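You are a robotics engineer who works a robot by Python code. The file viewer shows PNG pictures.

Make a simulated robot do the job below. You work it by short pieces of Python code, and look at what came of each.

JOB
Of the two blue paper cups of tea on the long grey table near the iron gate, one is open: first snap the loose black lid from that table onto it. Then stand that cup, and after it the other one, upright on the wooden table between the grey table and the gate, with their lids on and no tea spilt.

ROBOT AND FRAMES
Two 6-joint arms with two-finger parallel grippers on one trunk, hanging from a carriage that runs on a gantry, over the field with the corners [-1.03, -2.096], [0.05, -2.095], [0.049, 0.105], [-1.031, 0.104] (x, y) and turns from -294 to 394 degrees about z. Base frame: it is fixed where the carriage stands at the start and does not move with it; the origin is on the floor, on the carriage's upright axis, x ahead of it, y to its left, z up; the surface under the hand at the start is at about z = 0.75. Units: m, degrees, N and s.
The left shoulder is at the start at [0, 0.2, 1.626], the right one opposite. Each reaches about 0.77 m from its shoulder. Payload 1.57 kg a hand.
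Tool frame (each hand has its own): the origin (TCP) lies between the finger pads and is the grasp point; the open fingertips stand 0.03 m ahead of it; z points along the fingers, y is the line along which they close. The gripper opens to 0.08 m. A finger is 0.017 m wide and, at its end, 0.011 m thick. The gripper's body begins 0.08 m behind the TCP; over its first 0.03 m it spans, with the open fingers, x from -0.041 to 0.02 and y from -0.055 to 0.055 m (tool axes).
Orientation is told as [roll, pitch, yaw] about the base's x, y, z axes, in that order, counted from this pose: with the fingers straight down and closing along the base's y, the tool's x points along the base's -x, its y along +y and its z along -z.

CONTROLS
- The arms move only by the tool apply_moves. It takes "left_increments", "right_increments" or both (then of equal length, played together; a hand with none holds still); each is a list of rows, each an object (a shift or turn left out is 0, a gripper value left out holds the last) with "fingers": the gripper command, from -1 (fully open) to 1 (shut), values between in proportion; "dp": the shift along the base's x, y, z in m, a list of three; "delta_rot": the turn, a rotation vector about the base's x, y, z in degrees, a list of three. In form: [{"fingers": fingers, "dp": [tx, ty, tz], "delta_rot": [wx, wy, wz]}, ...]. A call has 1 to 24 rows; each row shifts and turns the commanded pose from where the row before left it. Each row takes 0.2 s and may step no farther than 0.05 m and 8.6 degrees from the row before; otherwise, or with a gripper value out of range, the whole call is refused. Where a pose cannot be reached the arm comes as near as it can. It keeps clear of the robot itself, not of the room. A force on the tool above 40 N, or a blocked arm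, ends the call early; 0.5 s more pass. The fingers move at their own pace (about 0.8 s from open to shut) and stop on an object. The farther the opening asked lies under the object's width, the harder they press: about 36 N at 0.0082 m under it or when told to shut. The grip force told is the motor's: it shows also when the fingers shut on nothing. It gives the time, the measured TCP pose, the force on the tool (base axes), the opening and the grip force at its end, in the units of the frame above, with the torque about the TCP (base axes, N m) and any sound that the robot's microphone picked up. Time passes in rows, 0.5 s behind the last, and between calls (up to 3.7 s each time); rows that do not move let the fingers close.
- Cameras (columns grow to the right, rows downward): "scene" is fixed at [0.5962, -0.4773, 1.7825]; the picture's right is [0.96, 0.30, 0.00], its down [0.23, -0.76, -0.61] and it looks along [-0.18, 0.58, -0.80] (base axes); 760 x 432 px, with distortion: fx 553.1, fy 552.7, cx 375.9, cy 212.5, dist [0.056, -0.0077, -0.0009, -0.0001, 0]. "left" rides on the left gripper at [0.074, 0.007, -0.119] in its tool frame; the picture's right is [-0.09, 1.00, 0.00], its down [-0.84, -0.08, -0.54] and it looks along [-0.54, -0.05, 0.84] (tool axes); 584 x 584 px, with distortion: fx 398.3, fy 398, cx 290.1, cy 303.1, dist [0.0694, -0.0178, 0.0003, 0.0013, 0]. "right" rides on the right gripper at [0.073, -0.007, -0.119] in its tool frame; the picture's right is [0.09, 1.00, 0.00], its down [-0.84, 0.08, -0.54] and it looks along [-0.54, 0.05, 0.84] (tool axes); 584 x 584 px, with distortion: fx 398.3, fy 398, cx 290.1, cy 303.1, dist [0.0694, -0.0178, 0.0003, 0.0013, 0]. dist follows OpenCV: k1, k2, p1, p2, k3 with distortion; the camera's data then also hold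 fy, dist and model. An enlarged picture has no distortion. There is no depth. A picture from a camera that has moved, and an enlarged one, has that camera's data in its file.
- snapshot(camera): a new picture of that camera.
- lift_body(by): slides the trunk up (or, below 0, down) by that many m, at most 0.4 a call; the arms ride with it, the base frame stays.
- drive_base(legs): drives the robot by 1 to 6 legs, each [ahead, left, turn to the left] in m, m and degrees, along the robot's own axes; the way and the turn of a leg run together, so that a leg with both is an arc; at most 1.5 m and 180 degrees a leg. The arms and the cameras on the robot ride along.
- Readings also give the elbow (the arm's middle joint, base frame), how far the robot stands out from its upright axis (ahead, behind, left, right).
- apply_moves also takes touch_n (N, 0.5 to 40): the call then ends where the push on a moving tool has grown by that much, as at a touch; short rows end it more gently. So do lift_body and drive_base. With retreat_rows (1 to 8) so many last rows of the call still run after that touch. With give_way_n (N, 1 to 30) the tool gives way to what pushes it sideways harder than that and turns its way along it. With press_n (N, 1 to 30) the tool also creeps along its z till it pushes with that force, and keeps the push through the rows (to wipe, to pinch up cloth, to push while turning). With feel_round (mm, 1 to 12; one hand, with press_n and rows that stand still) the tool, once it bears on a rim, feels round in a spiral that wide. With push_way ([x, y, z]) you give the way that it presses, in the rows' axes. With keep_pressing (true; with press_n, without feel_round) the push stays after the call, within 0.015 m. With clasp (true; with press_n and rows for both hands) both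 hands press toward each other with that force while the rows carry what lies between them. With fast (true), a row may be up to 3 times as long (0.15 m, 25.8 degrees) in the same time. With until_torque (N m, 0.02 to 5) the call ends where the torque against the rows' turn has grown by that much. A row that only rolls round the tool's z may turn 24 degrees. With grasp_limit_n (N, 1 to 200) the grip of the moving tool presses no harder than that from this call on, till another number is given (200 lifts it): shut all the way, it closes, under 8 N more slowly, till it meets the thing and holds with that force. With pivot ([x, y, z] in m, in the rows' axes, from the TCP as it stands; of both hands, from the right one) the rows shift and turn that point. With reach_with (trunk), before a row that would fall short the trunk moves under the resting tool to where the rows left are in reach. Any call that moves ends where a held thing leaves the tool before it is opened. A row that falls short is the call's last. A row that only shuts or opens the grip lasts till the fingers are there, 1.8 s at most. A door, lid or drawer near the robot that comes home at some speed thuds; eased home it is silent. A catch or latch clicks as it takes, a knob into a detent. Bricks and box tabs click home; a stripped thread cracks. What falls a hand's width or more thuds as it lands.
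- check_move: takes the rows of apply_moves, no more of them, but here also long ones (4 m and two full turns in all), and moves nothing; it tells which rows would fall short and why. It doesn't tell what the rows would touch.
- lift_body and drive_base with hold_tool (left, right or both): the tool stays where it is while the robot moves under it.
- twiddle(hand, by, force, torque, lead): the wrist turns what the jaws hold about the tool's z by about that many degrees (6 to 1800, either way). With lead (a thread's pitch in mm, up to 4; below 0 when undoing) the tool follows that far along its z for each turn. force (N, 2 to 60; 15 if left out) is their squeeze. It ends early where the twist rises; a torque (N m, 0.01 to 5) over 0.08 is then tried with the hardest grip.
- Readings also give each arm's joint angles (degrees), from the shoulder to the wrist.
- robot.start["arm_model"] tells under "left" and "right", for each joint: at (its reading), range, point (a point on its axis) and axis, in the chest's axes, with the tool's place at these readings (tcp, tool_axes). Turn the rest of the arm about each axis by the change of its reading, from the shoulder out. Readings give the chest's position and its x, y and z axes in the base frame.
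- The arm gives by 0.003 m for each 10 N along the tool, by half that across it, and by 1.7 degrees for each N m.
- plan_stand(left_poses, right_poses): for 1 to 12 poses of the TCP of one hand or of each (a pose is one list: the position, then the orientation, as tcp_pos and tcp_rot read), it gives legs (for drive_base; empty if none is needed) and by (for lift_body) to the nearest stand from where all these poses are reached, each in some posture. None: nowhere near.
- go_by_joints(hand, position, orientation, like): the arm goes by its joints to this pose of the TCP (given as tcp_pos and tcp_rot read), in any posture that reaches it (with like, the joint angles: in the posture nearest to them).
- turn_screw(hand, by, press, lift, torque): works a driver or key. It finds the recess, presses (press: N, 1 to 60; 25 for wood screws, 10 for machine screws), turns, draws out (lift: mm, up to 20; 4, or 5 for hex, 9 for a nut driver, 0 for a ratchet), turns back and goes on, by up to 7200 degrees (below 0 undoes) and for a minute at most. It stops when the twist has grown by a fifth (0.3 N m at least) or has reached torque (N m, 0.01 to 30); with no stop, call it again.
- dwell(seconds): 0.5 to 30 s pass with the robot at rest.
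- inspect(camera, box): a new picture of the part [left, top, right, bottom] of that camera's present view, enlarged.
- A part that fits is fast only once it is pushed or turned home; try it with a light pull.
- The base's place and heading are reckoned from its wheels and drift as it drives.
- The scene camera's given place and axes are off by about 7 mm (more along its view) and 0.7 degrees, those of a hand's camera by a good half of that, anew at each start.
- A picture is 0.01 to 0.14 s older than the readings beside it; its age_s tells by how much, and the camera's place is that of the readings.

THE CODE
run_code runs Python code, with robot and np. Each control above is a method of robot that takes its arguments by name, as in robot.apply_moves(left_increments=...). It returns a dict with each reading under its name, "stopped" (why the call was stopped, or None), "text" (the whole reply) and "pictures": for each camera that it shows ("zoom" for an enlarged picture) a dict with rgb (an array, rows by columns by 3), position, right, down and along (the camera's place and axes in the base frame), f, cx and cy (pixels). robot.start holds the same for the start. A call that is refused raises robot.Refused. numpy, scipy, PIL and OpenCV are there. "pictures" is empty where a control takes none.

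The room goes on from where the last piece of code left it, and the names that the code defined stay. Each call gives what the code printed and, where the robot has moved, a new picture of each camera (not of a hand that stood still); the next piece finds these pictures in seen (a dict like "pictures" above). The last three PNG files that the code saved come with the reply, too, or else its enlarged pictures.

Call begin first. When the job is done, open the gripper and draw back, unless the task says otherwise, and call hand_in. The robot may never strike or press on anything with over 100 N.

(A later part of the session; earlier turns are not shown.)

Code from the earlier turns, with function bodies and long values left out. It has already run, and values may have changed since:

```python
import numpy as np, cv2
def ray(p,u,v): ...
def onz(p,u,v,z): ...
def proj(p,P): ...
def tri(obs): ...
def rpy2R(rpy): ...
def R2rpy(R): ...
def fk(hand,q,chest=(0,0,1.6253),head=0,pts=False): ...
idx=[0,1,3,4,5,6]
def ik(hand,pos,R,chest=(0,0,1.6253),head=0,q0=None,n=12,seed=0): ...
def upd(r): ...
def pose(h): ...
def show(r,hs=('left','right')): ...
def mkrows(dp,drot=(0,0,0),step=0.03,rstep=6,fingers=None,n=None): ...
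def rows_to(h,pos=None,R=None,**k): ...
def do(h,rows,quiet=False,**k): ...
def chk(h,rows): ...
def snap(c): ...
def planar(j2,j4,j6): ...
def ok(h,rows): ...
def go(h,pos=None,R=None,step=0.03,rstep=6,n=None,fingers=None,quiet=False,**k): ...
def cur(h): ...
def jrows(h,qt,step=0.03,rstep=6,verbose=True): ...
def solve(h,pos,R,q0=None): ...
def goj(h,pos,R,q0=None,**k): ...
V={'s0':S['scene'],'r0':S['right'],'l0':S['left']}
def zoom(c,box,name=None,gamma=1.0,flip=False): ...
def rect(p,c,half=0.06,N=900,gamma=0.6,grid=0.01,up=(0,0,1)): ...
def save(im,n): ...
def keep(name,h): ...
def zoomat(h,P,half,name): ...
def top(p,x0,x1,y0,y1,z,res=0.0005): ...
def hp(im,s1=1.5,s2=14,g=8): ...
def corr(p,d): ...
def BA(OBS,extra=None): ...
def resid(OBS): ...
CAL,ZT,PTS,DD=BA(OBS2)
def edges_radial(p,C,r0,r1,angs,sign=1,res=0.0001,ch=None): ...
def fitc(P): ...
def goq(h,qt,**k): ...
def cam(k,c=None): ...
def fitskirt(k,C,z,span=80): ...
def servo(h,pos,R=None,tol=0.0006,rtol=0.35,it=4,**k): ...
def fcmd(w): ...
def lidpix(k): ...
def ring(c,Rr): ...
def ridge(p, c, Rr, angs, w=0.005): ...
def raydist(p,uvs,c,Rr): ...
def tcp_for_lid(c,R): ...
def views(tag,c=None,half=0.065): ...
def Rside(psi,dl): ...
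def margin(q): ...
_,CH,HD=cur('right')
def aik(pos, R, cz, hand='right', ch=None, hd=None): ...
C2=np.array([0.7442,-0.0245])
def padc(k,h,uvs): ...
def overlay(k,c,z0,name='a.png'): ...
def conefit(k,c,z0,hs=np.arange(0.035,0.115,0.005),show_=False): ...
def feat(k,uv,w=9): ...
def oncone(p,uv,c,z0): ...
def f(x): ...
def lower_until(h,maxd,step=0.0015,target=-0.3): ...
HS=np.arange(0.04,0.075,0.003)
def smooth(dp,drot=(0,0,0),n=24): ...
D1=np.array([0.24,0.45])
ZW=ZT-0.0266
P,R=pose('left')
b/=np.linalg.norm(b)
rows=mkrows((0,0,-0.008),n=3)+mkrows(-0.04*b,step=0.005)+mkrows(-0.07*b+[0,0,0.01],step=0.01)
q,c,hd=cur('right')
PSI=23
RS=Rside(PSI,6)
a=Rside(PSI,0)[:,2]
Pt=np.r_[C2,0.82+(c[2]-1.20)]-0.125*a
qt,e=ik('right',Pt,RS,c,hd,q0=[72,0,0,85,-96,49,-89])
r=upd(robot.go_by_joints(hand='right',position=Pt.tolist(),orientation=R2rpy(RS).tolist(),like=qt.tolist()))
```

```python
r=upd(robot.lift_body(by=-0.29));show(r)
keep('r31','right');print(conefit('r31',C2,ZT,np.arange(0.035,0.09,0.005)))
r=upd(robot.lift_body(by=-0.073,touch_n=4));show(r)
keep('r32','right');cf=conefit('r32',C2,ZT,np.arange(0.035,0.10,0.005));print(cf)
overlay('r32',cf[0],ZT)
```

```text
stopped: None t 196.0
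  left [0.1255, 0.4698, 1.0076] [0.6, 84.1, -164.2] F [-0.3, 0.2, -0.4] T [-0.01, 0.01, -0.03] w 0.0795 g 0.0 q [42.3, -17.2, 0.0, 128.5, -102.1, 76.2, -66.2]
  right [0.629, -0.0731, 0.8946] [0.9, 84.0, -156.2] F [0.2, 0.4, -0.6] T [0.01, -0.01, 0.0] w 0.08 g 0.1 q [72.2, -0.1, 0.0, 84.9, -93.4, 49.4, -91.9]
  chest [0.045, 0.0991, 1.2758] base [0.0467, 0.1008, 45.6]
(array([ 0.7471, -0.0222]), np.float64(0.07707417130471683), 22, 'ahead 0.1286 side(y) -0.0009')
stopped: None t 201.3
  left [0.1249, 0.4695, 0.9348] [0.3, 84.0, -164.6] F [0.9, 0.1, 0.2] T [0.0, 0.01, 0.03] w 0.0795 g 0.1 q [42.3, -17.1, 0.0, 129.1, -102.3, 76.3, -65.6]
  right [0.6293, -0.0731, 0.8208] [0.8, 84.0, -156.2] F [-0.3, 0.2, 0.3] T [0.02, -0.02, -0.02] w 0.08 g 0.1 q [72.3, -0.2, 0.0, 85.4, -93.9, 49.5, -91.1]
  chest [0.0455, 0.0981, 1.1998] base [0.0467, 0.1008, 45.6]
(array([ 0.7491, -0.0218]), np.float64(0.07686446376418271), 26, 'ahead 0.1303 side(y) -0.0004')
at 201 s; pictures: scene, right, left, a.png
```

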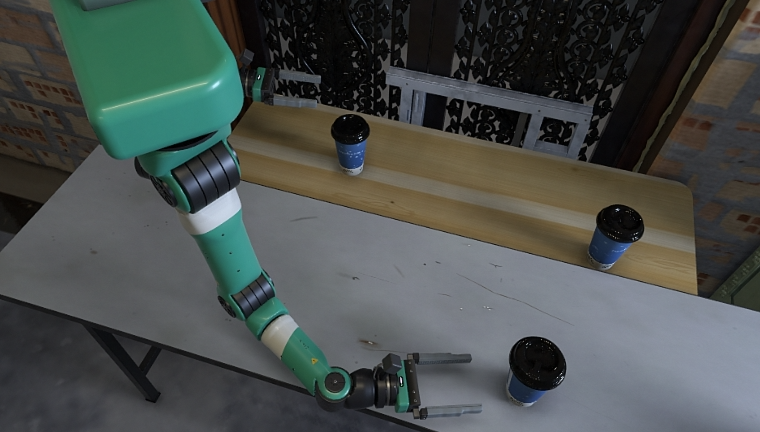

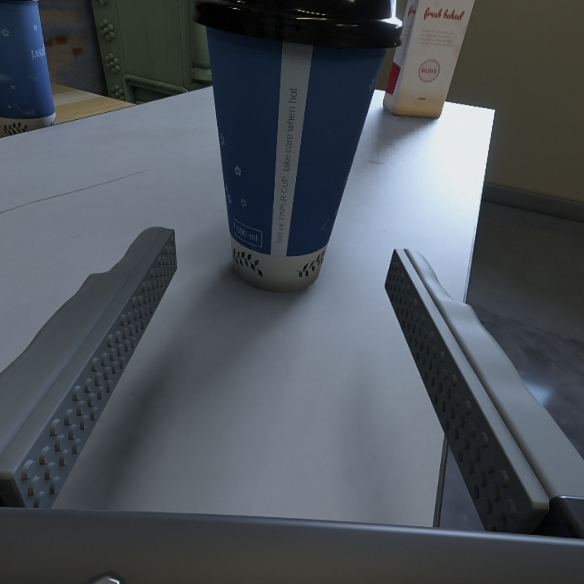

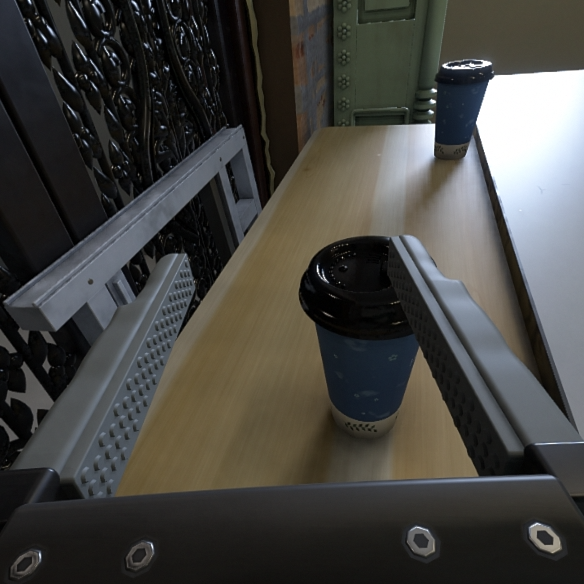

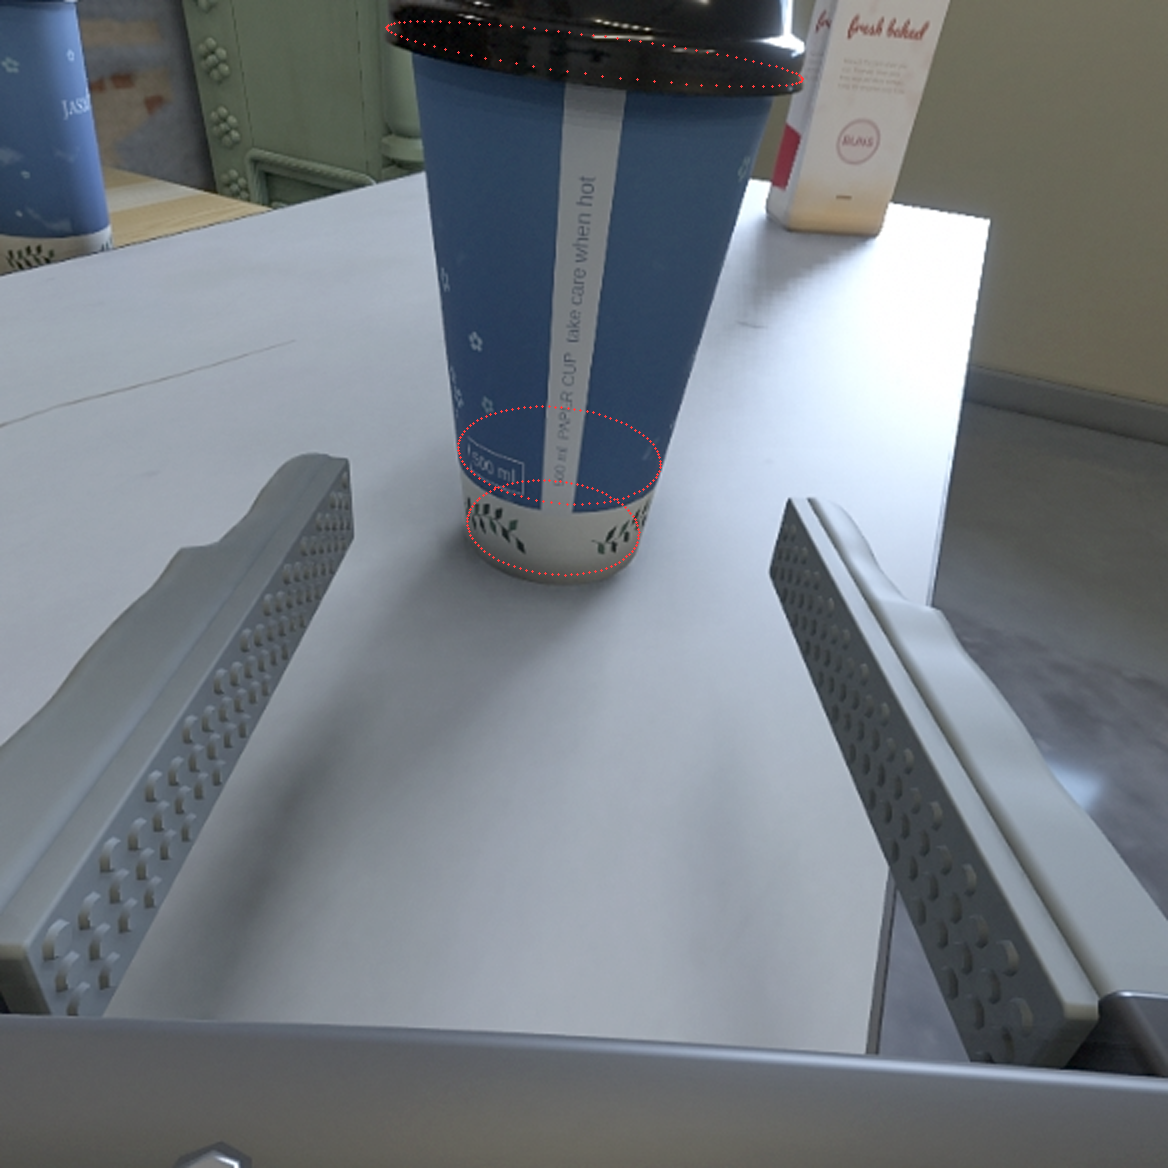

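```python
C2R=np.array([0.7455,-0.0232])
r=go('right',np.r_[C2R,0.818]-0.055*a,RS,step=0.008,touch_n=3)
keep('r33','right');cf=conefit('r33',C2R,ZT,np.arange(0.035,0.085,0.005));print(cf)
assert not r['stopped'] and np.linalg.norm(cf[0]-C2R)<0.005
C2R=cf[0]-0.001*a[:2]
r=go('right',np.r_[C2R,0.818]-0.035*a,RS,step=0.006,touch_n=2.5)
if not r['stopped']: r=go('right',np.r_[C2R,0.820],RS,step=0.005,touch_n=2.5)
keep('r34','right');cf=conefit('r34',C2R,ZT,HS);print(cf)
```

```text
stopped: None t 204.7
  right [0.6939, -0.0415, 0.8176] [0.8, 84.0, -156.2] F [0.4, 0.0, -0.3] T [-0.02, -0.02, -0.02] w 0.08 g 0.1 q [61.9, 10.3, 0.0, 71.3, -89.1, 39.1, -96.1]
  chest [0.0455, 0.098, 1.2] base [0.0467, 0.1008, 45.6]
  | right joints allow a turn about the tool's z of: [270.0, -70.0]
(array([ 0.7466, -0.0221]), np.float64(0.04628489597474292), 20, 'ahead 0.0561 side(y) 0.0028')
stopped: None t 206.1
  right [0.7144, -0.0382, 0.8172] [0.7, 84.1, -156.4] F [0.3, 0.4, 0.1] T [0.01, 0.02, -0.01] w 0.08 g 0.0 q [60.3, 14.0, 0.0, 66.2, -87.1, 37.6, -98.4]
  chest [0.0455, 0.098, 1.2] base [0.0467, 0.1008, 45.6]
  | right joints allow a turn about the tool's z of: [270.0, -70.0]
stopped: None t 208.2
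  right [0.7465, -0.0221, 0.8213] [-3.4, 84.0, -160.5] F [-0.6, 0.5, 0.4] T [0.0, 0.04, -0.01] w 0.08 g 0.1 q [56.5, 20.5, 0.0, 57.1, -82.1, 34.2, -103.1]
  chest [0.0456, 0.098, 1.2] base [0.0467, 0.1008, 45.6]
  | right joints allow a turn about the tool's z of: [270.0, -70.0]
(array([ 0.7463, -0.0231]), np.float64(0.07448373621345844), 24, 'ahead -0.0005 side(y) 0.0009')
at 208 s; pictures: scene, right
```

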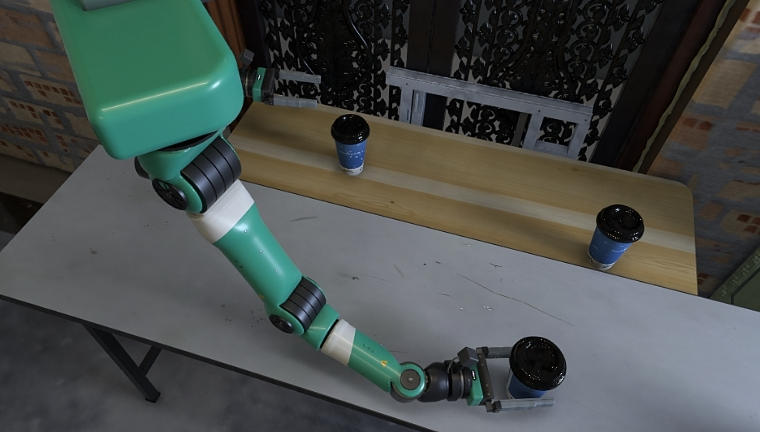

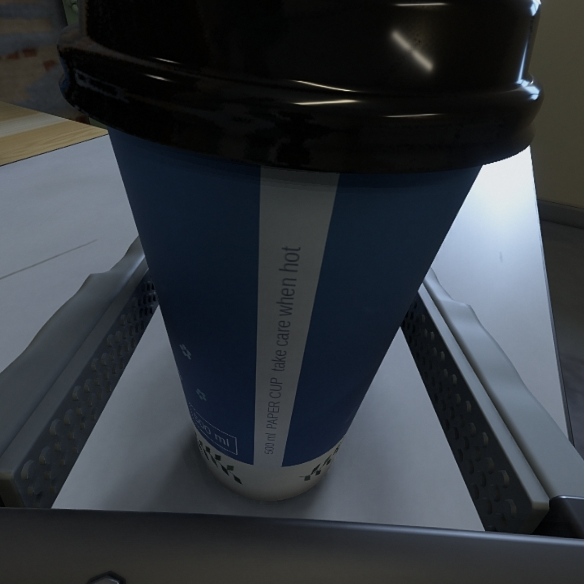

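```python
P,R=pose('right')
r=do('right',mkrows(np.array([0,0,0.011])+0.0005*R[:,1],n=6)+[{}],touch_n=2.5)
keep('r35','right');print(conefit('r35',C2R,ZT,HS))
r=do('right',[{'fingers':fcmd(0.066)},{},{},{},{},{}],grasp_limit_n=7.5)
keep('r36','right');print(conefit('r36',C2R,ZT,HS))
ZG=pose('right')[0][2]
```

```text
stopped: None t 209.9
  right [0.7452, -0.0228, 0.8318] [-3.7, 84.1, -160.7] F [1.5, -0.3, 0.1] T [-0.02, 0.01, 0.02] w 0.08 g 0.1 q [56.6, 19.4, 0.0, 61.6, -87.3, 33.9, -96.9]
  chest [0.0456, 0.098, 1.2] base [0.0467, 0.1008, 45.6]
  | right joints allow a turn about the tool's z of: [270.0, -70.0]
(array([ 0.7472, -0.0218]), np.float64(0.04510236966105349), 24, 'ahead 0.0023 side(y) -0.0001')
stopped: None t 212.3
  right [0.745, -0.0224, 0.8317] [-3.1, 84.0, -160.0] F [-1.0, 0.4, 0.6] T [-0.02, -0.03, 0.04] w 0.0732 g 8.1 q [56.6, 19.3, 0.0, 61.7, -87.4, 33.9, -96.9]
  chest [0.0455, 0.098, 1.2] base [0.0467, 0.1008, 45.6]
  | right joints allow a turn about the tool's z of: [270.0, -70.0]
(array([ 0.7514, -0.0205]), np.float64(0.06108964712494072), 24, 'ahead 0.0066 side(y) 0.0007')
at 212 s; pictures: scene, right
```

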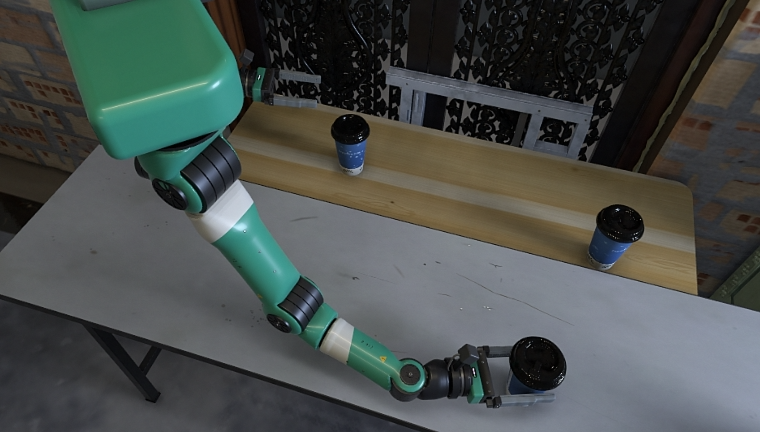

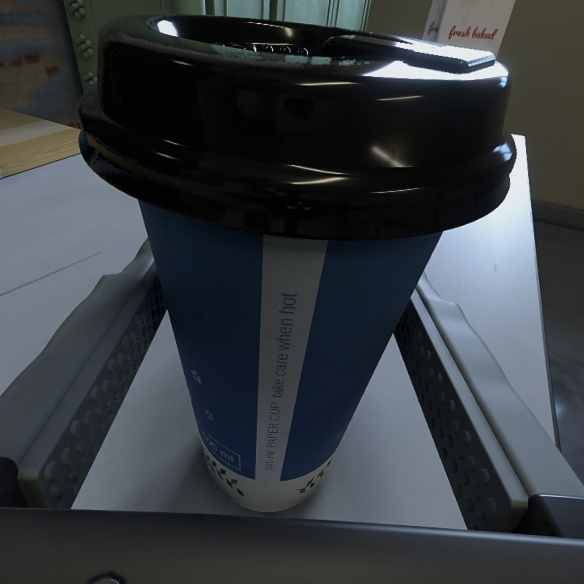

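```python
r=do('right',[{'fingers':fcmd(0.066)},{},{},{},{}],grasp_limit_n=9.5)
keep('r37','right')
r=do('right',mkrows((0,0,0.012),step=0.002)+[{},{},{}])
r=upd(robot.dwell(seconds=2));show(r,('right',));print(r.get('right_mean force'))
keep('r38','right')
save(np.hstack([V[k]['rgb'] for k in('r35','r37','r38')]),'a.png')
```

```text
stopped: None t 213.4
  right [0.745, -0.0224, 0.8318] [-2.8, 84.0, -159.9] F [-2.0, -0.8, 0.7] T [-0.08, -0.04, -0.03] w 0.0721 g 8.4 q [56.6, 19.3, 0.0, 61.7, -87.4, 33.9, -96.9]
  chest [0.0455, 0.098, 1.2] base [0.0467, 0.1008, 45.6]
  | right joints allow a turn about the tool's z of: [270.0, -70.0]
stopped: None t 215.5
  right [0.7448, -0.0245, 0.8436] [-3.1, 84.0, -160.0] F [-0.3, 1.0, -3.2] T [0.01, 0.01, -0.01] w 0.072 g 7.4 q [56.8, 18.7, 0.0, 65.7, -92.3, 34.1, -90.9]
  chest [0.0452, 0.0981, 1.1999] base [0.0467, 0.1008, 45.6]
  | right joints allow a turn about the tool's z of: [260.0, -80.0]
stopped: None t 217.5
  right [0.7448, -0.0245, 0.8436] [-3.1, 84.0, -160.1] F [0.0, 0.2, -4.1] T [0.01, 0.0, 0.01] w 0.072 g 7.4 q [56.8, 18.7, 0.0, 65.6, -92.3, 34.1, -91.0]
  chest [0.0452, 0.0981, 1.1999] base [0.0467, 0.1008, 45.6]
[-0.25, -0.25, -4.11]
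at 217 s; pictures: scene, right, a.png
```

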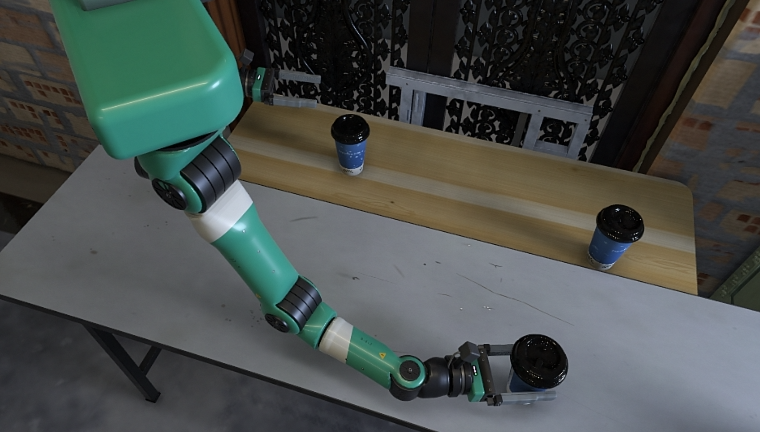

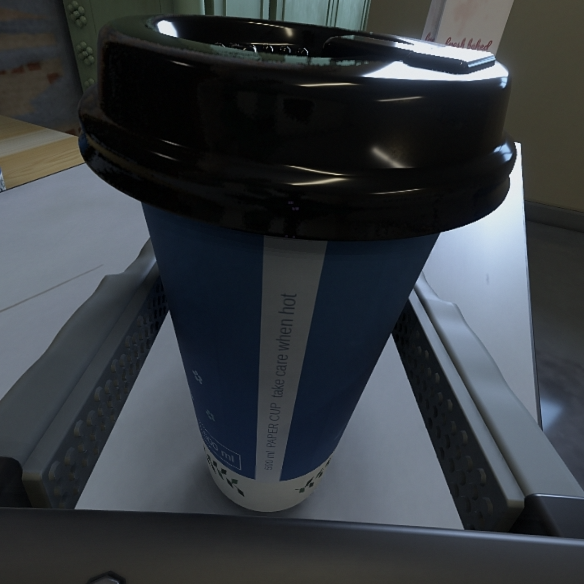

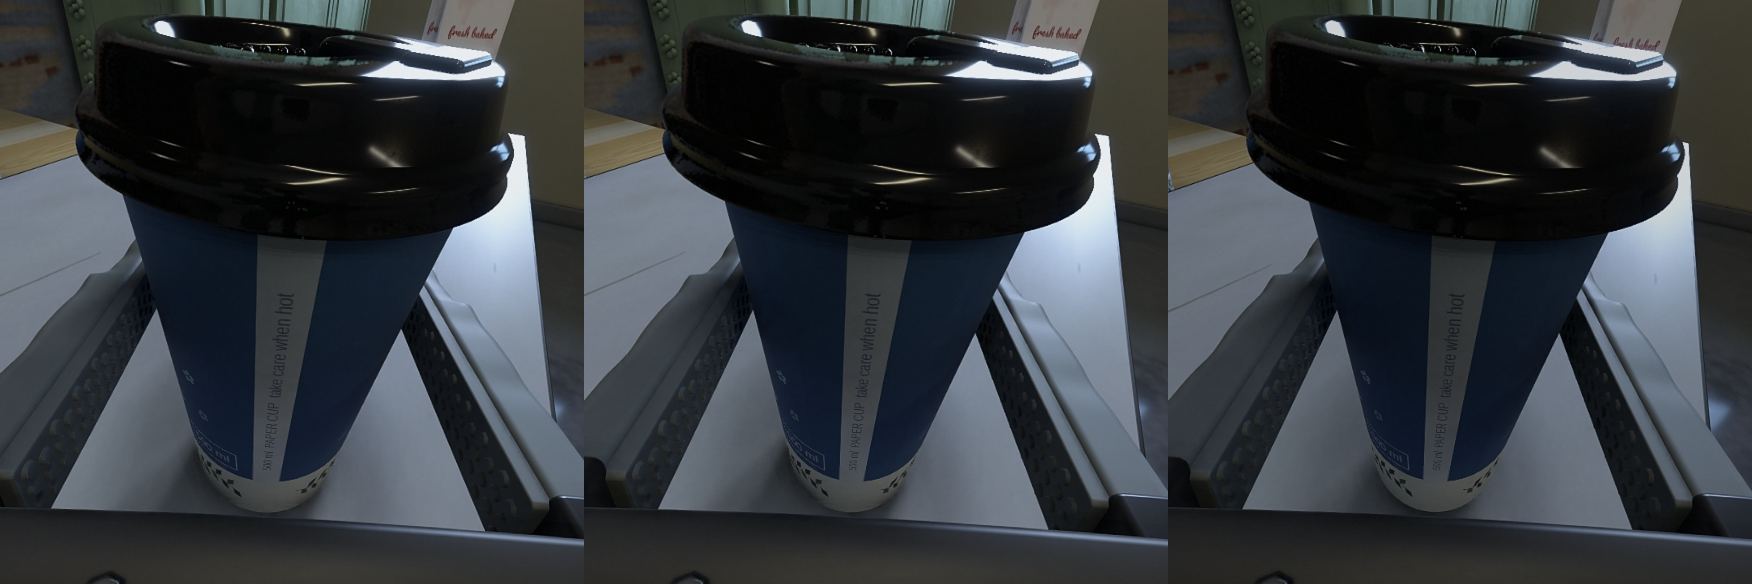

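```python
r=do('right',smooth((0,0,0.03),n=8))
P,R=pose('right')
D2=np.array([0.47,0.44])
rows=smooth(np.r_[D2-P[:2],0],(0,0,60),24)
assert ok('right',rows)
r=do('right',rows)
keep('r39','right')
```

```text
stopped: None t 219.8
  right [0.7464, -0.0233, 0.8735] [-3.2, 84.0, -160.2] F [0.2, -0.3, -3.8] T [0.0, -0.01, 0.01] w 0.072 g 7.7 q [56.6, 17.6, 0.0, 74.4, -103.4, 35.0, -77.5]
  chest [0.0452, 0.0981, 1.1999] base [0.0467, 0.1008, 45.6]
  | right joints allow a turn about the tool's z of: [250.0, -90.0]
stopped: None t 225.0
  right [0.4692, 0.4386, 0.8732] [-1.4, 83.7, -98.4] F [-0.3, 0.2, -3.9] T [0.02, -0.02, 0.01] w 0.072 g 7.5 q [0.3, 18.3, 0.0, 73.7, -102.6, 38.6, -78.7]
  chest [0.0453, 0.0979, 1.1999] base [0.0467, 0.1008, 45.6]
  | right joints allow a turn about the tool's z of: [250.0, -90.0]
at 225 s; pictures: scene, right
```

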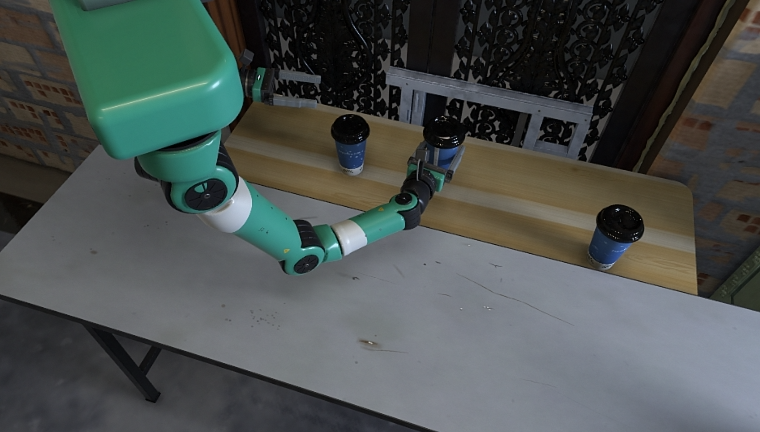

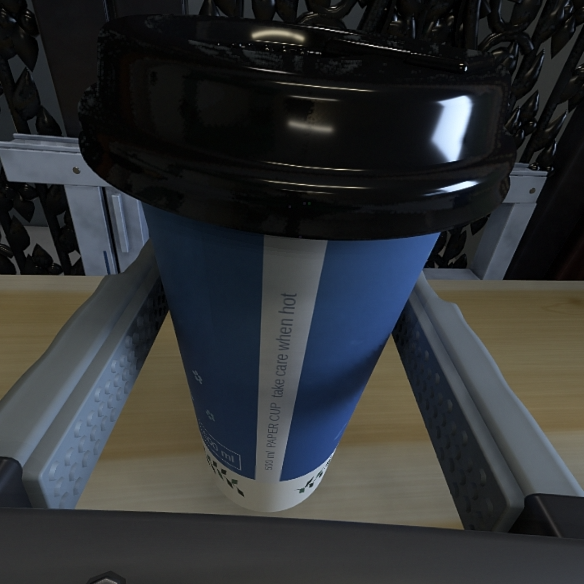

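```python
P,R=pose('right')
rows=smooth((0,0,0.812-P[2]),n=16);assert ok('right',rows+mkrows((0,0,-0.015)))
r=do('right',rows,touch_n=2.5)
if not r['stopped']: r=lower_until('right',0.014,step=0.001,target=-1.2)
keep('r40','right')
zoom('scene',[380,115,500,215],'sz',0.6)
```

```text
stopped: None t 228.6
  right [0.4696, 0.4382, 0.8133] [-1.5, 83.8, -98.6] F [-0.3, -0.5, -4.3] T [0.02, -0.02, -0.02] w 0.072 g 7.5 q [0.2, 22.1, 0.0, 52.5, -80.2, 38.1, -107.0]
  chest [0.0454, 0.0979, 1.1999] base [0.0467, 0.1008, 45.6]
  | right joints allow a turn about the tool's z of: [280.0, -60.0]
0.001 [0.4707, 0.4381, 0.8136] [0.27, -0.01, -4.24] 0.072 7.5  
0.002 [0.4699, 0.4383, 0.8116] [0.13, 0.03, -3.8] 0.072 7.4  
0.003 [0.4701, 0.4388, 0.8102] [-0.08, -0.07, -4.17] 0.072 7.5  
0.004 [0.4688, 0.4387, 0.8094] [-0.2, 0.14, -3.92] 0.072 7.7  
0.005 [0.4709, 0.4368, 0.8081] [0.21, -0.36, -3.93] 0.072 7.7  
0.006 [0.4696, 0.4378, 0.8064] [0.08, -0.35, -4.0] 0.072 7.2  
0.007 [0.4693, 0.4382, 0.8068] [-0.51, 0.18, -3.43] 0.072 7.5  
0.008 [0.4693, 0.4381, 0.8067] [-0.19, -0.08, -1.6] 0.072 8.1  
0.009 [0.4695, 0.4381, 0.8064] [-0.36, -2.18, 3.92] 0.0721 7.9
at 237 s; pictures: scene, right, sz.png
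```

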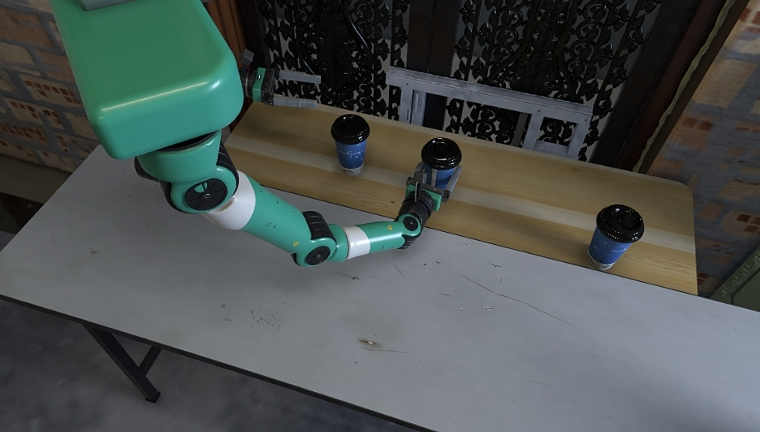

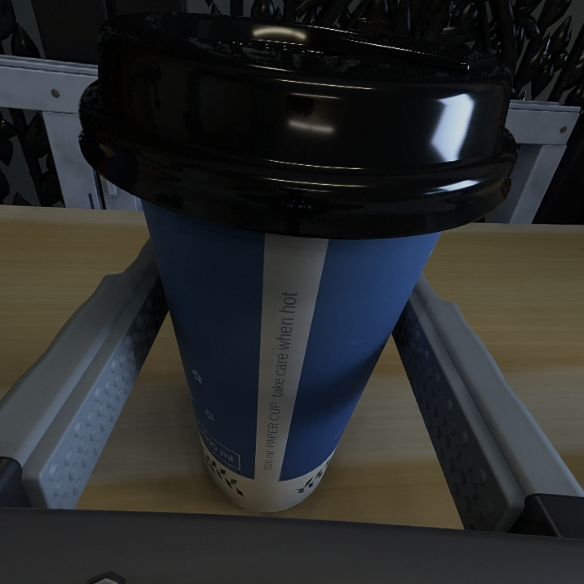

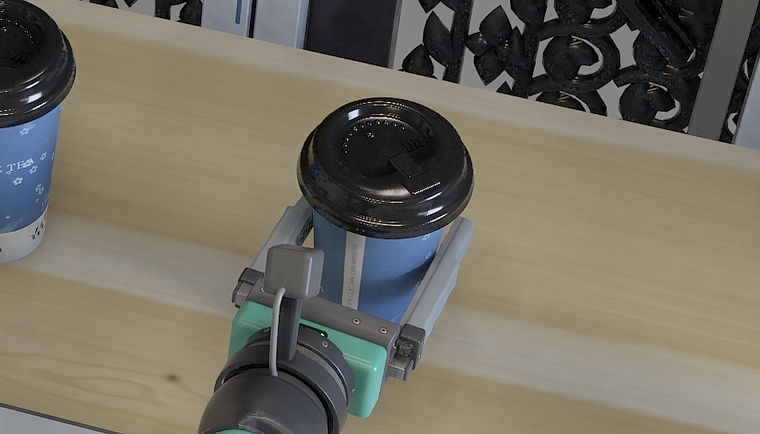

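```python
r=do('right',[{'fingers':-1},{},{},{}])
keep('r41','right');print(conefit('r41',D2,ZW,HS))
P,R=pose('right');b=R[:,2].copy();b[2]=0;b/=np.linalg.norm(b)
rows=mkrows(-0.045*b,step=0.005)+mkrows(-0.07*b+[0,0,0.025],step=0.01)
assert ok('right',rows)
r=do('right',rows,touch_n=2.5)
keep('r42','right');print(conefit('r42',D2,ZW))
```

```text
stopped: None t 239.0
  right [0.47, 0.4391, 0.8054] [-0.2, 84.0, -97.3] F [0.5, 0.3, -0.1] T [0.03, 0.01, 0.01] w 0.08 g 0.1 q [0.3, 23.4, 0.0, 48.3, -76.3, 38.8, -112.0]
  chest [0.0455, 0.098, 1.2] base [0.0467, 0.1008, 45.6]
  | right joints allow a turn about the tool's z of: [280.0, -60.0]
(array([0.4715, 0.4408]), np.float64(0.0821277208812067), 24, 'ahead 0.0019 side(y) 0.0013')
stopped: None t 244.2
  right [0.4547, 0.3239, 0.828] [-0.6, 83.9, -97.5] F [0.1, -0.6, 0.1] T [-0.04, 0.01, 0.0] w 0.08 g 0.2 q [14.7, 2.5, 0.0, 84.1, -95.1, 52.0, -89.4]
  chest [0.0455, 0.0979, 1.2] base [0.0467, 0.1008, 45.6]
  | right joints allow a turn about the tool's z of: [260.0, -80.0]
(array([0.4737, 0.4448]), np.float64(0.14195238458999254), 32, 'ahead 0.1223 side(y) 0.0043')
at 244 s; pictures: scene, right
```

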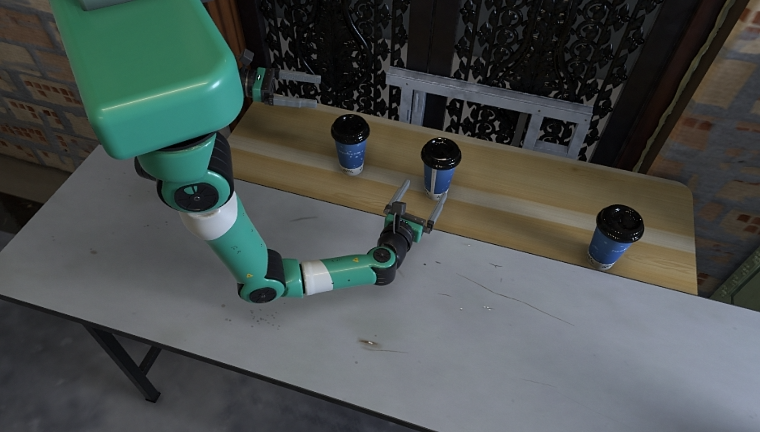

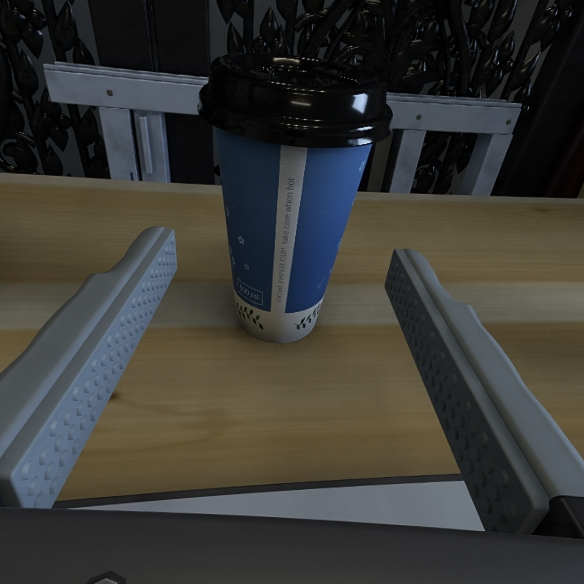

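```python
r=go('right',(0.40,0.22,0.85),Rside(100,6),step=0.015,rstep=3)
keep('r43','right');ims=[]
for i,c in enumerate(((0.245,0.452),(0.472,0.442))):
    Cc=np.r_[c,ZW+0.077];uv=proj(cam('r43'),Cc)[0];w=115
    l=int(np.clip(uv[0]-w,0,584-2*w));t=int(np.clip(uv[1]-w,0,584-2*w))
    V['rz%d'%i]=robot.inspect(camera='right',box=[l,t,l+2*w,t+2*w])['pictures']['zoom']
    ims.append(rect(cam('rz%d'%i),Cc,0.095,800,0.6))
save(np.hstack(ims),'a.png')
r=upd(robot.lift_body(by=0.3));show(r)
zoom('scene',[300,95,500,215],'sz',0.7)
```

```text
stopped: None t 246.2
  right [0.401, 0.2203, 0.8516] [-0.2, 83.9, -80.2] F [0.1, 0.5, 0.9] T [0.02, 0.02, 0.01] w 0.08 g 0.0 q [36.3, -2.7, 0.0, 95.7, -95.9, 91.1, -87.1]
  chest [0.0454, 0.0979, 1.2] base [0.0467, 0.1008, 45.6]
  | right joints allow a turn about the tool's z of: [260.0, -80.0]
stopped: None t 250.3
  left [0.1239, 0.4699, 1.2334] [0.5, 84.1, -164.2] F [-0.1, 0.1, 0.0] T [-0.03, 0.0, 0.02] w 0.0795 g 0.2 q [42.3, -17.0, 0.0, 129.2, -102.3, 76.4, -65.4]
  right [0.4013, 0.219, 1.1502] [0.0, 84.1, -79.9] F [0.4, -1.0, 1.1] T [-0.01, -0.03, -0.01] w 0.08 g 0.1 q [36.3, -2.6, 0.0, 95.8, -95.9, 91.2, -86.9]
  chest [0.0451, 0.0985, 1.4992] base [0.0467, 0.1008, 45.6]
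at 250 s; pictures: scene, right, left, a.png, sz.png
```

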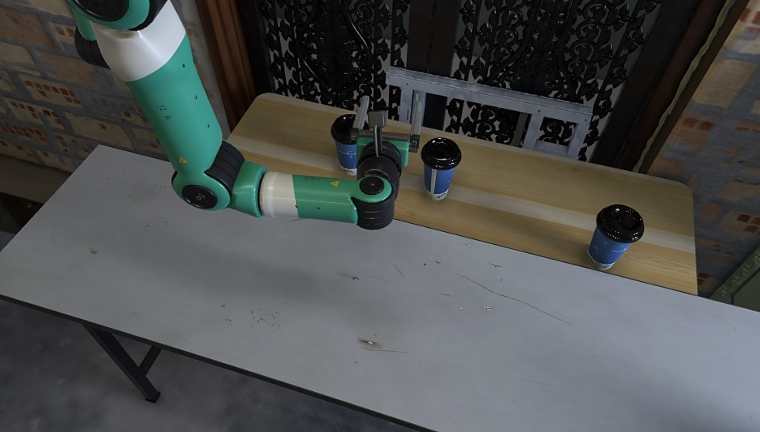

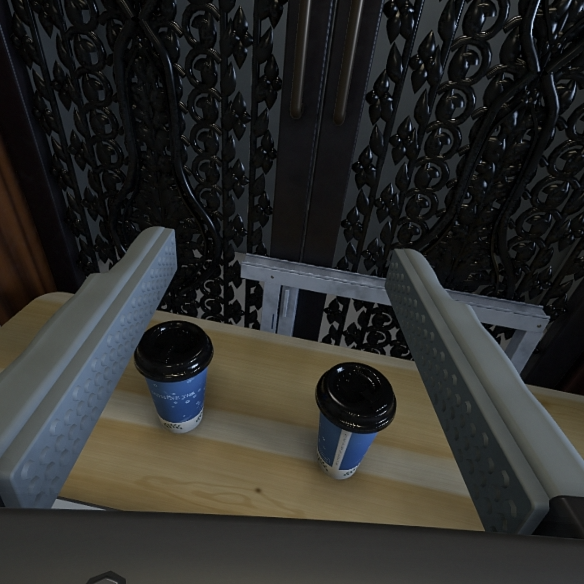

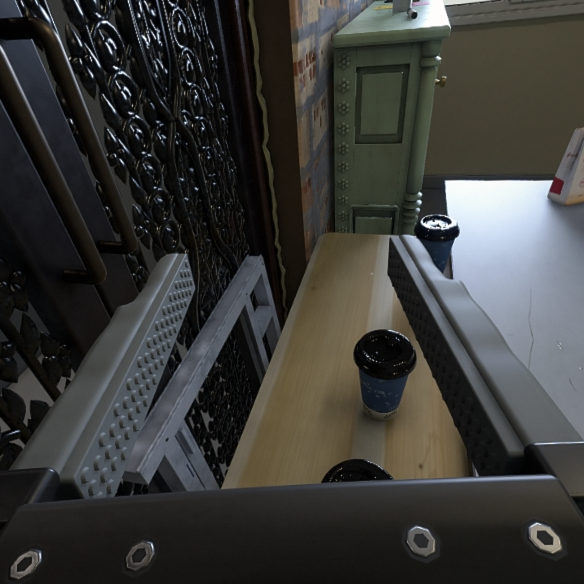

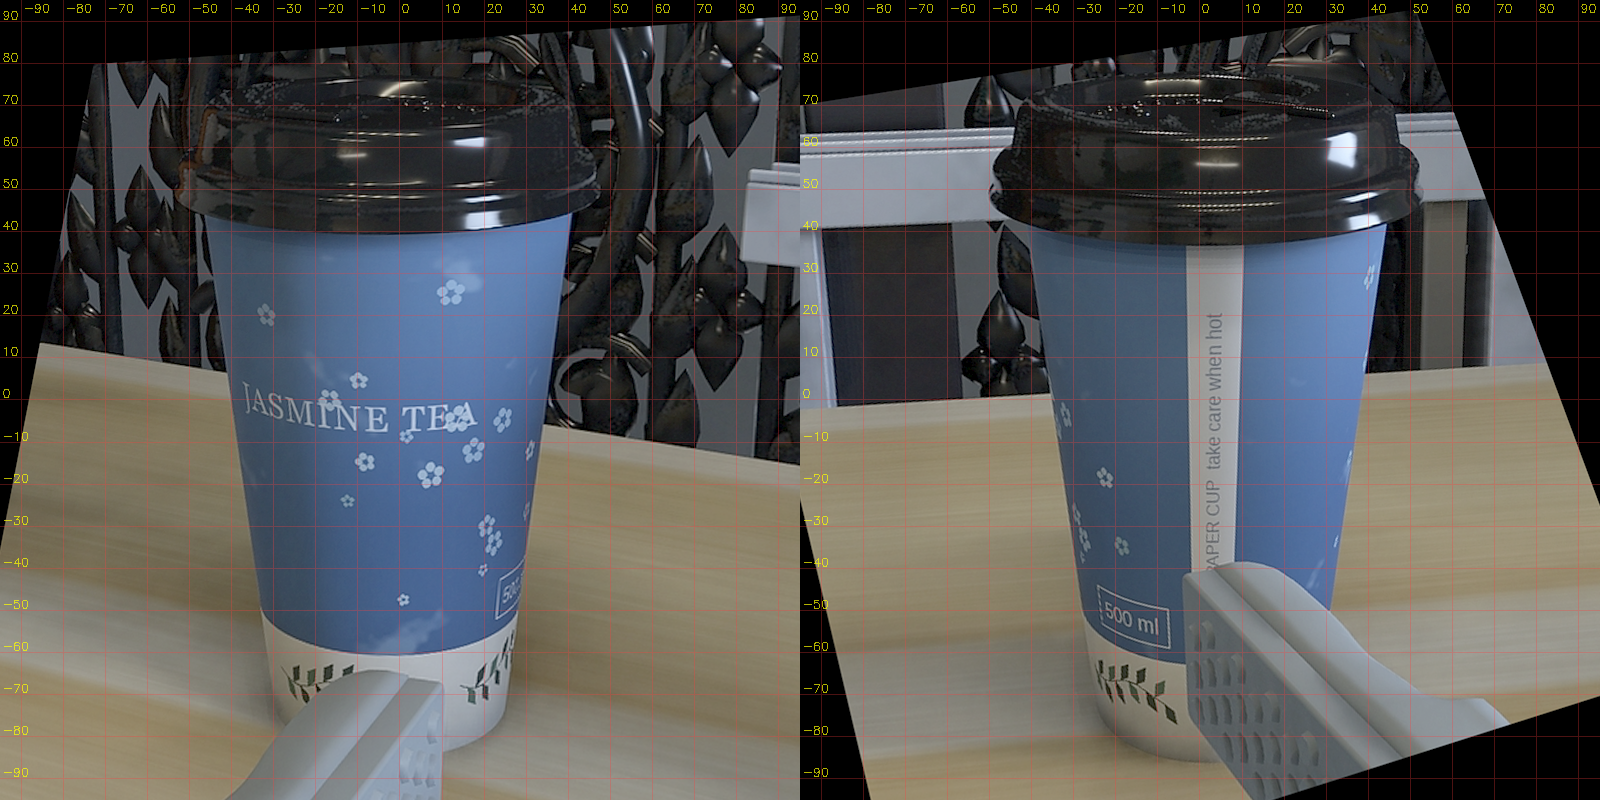

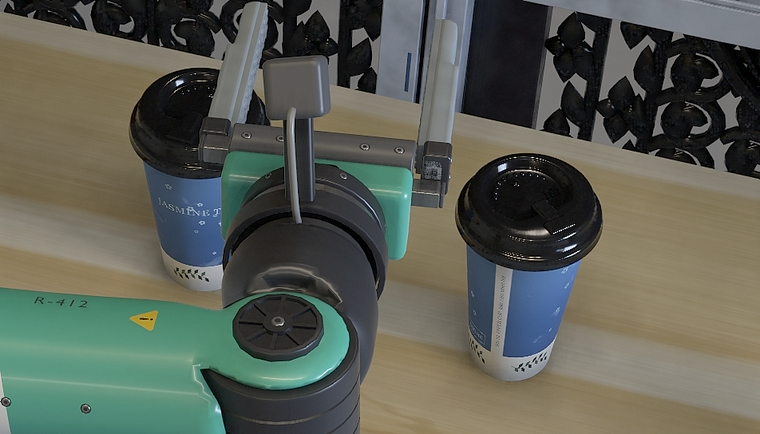

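Request:
hand_in()

```text
Handed in.
```

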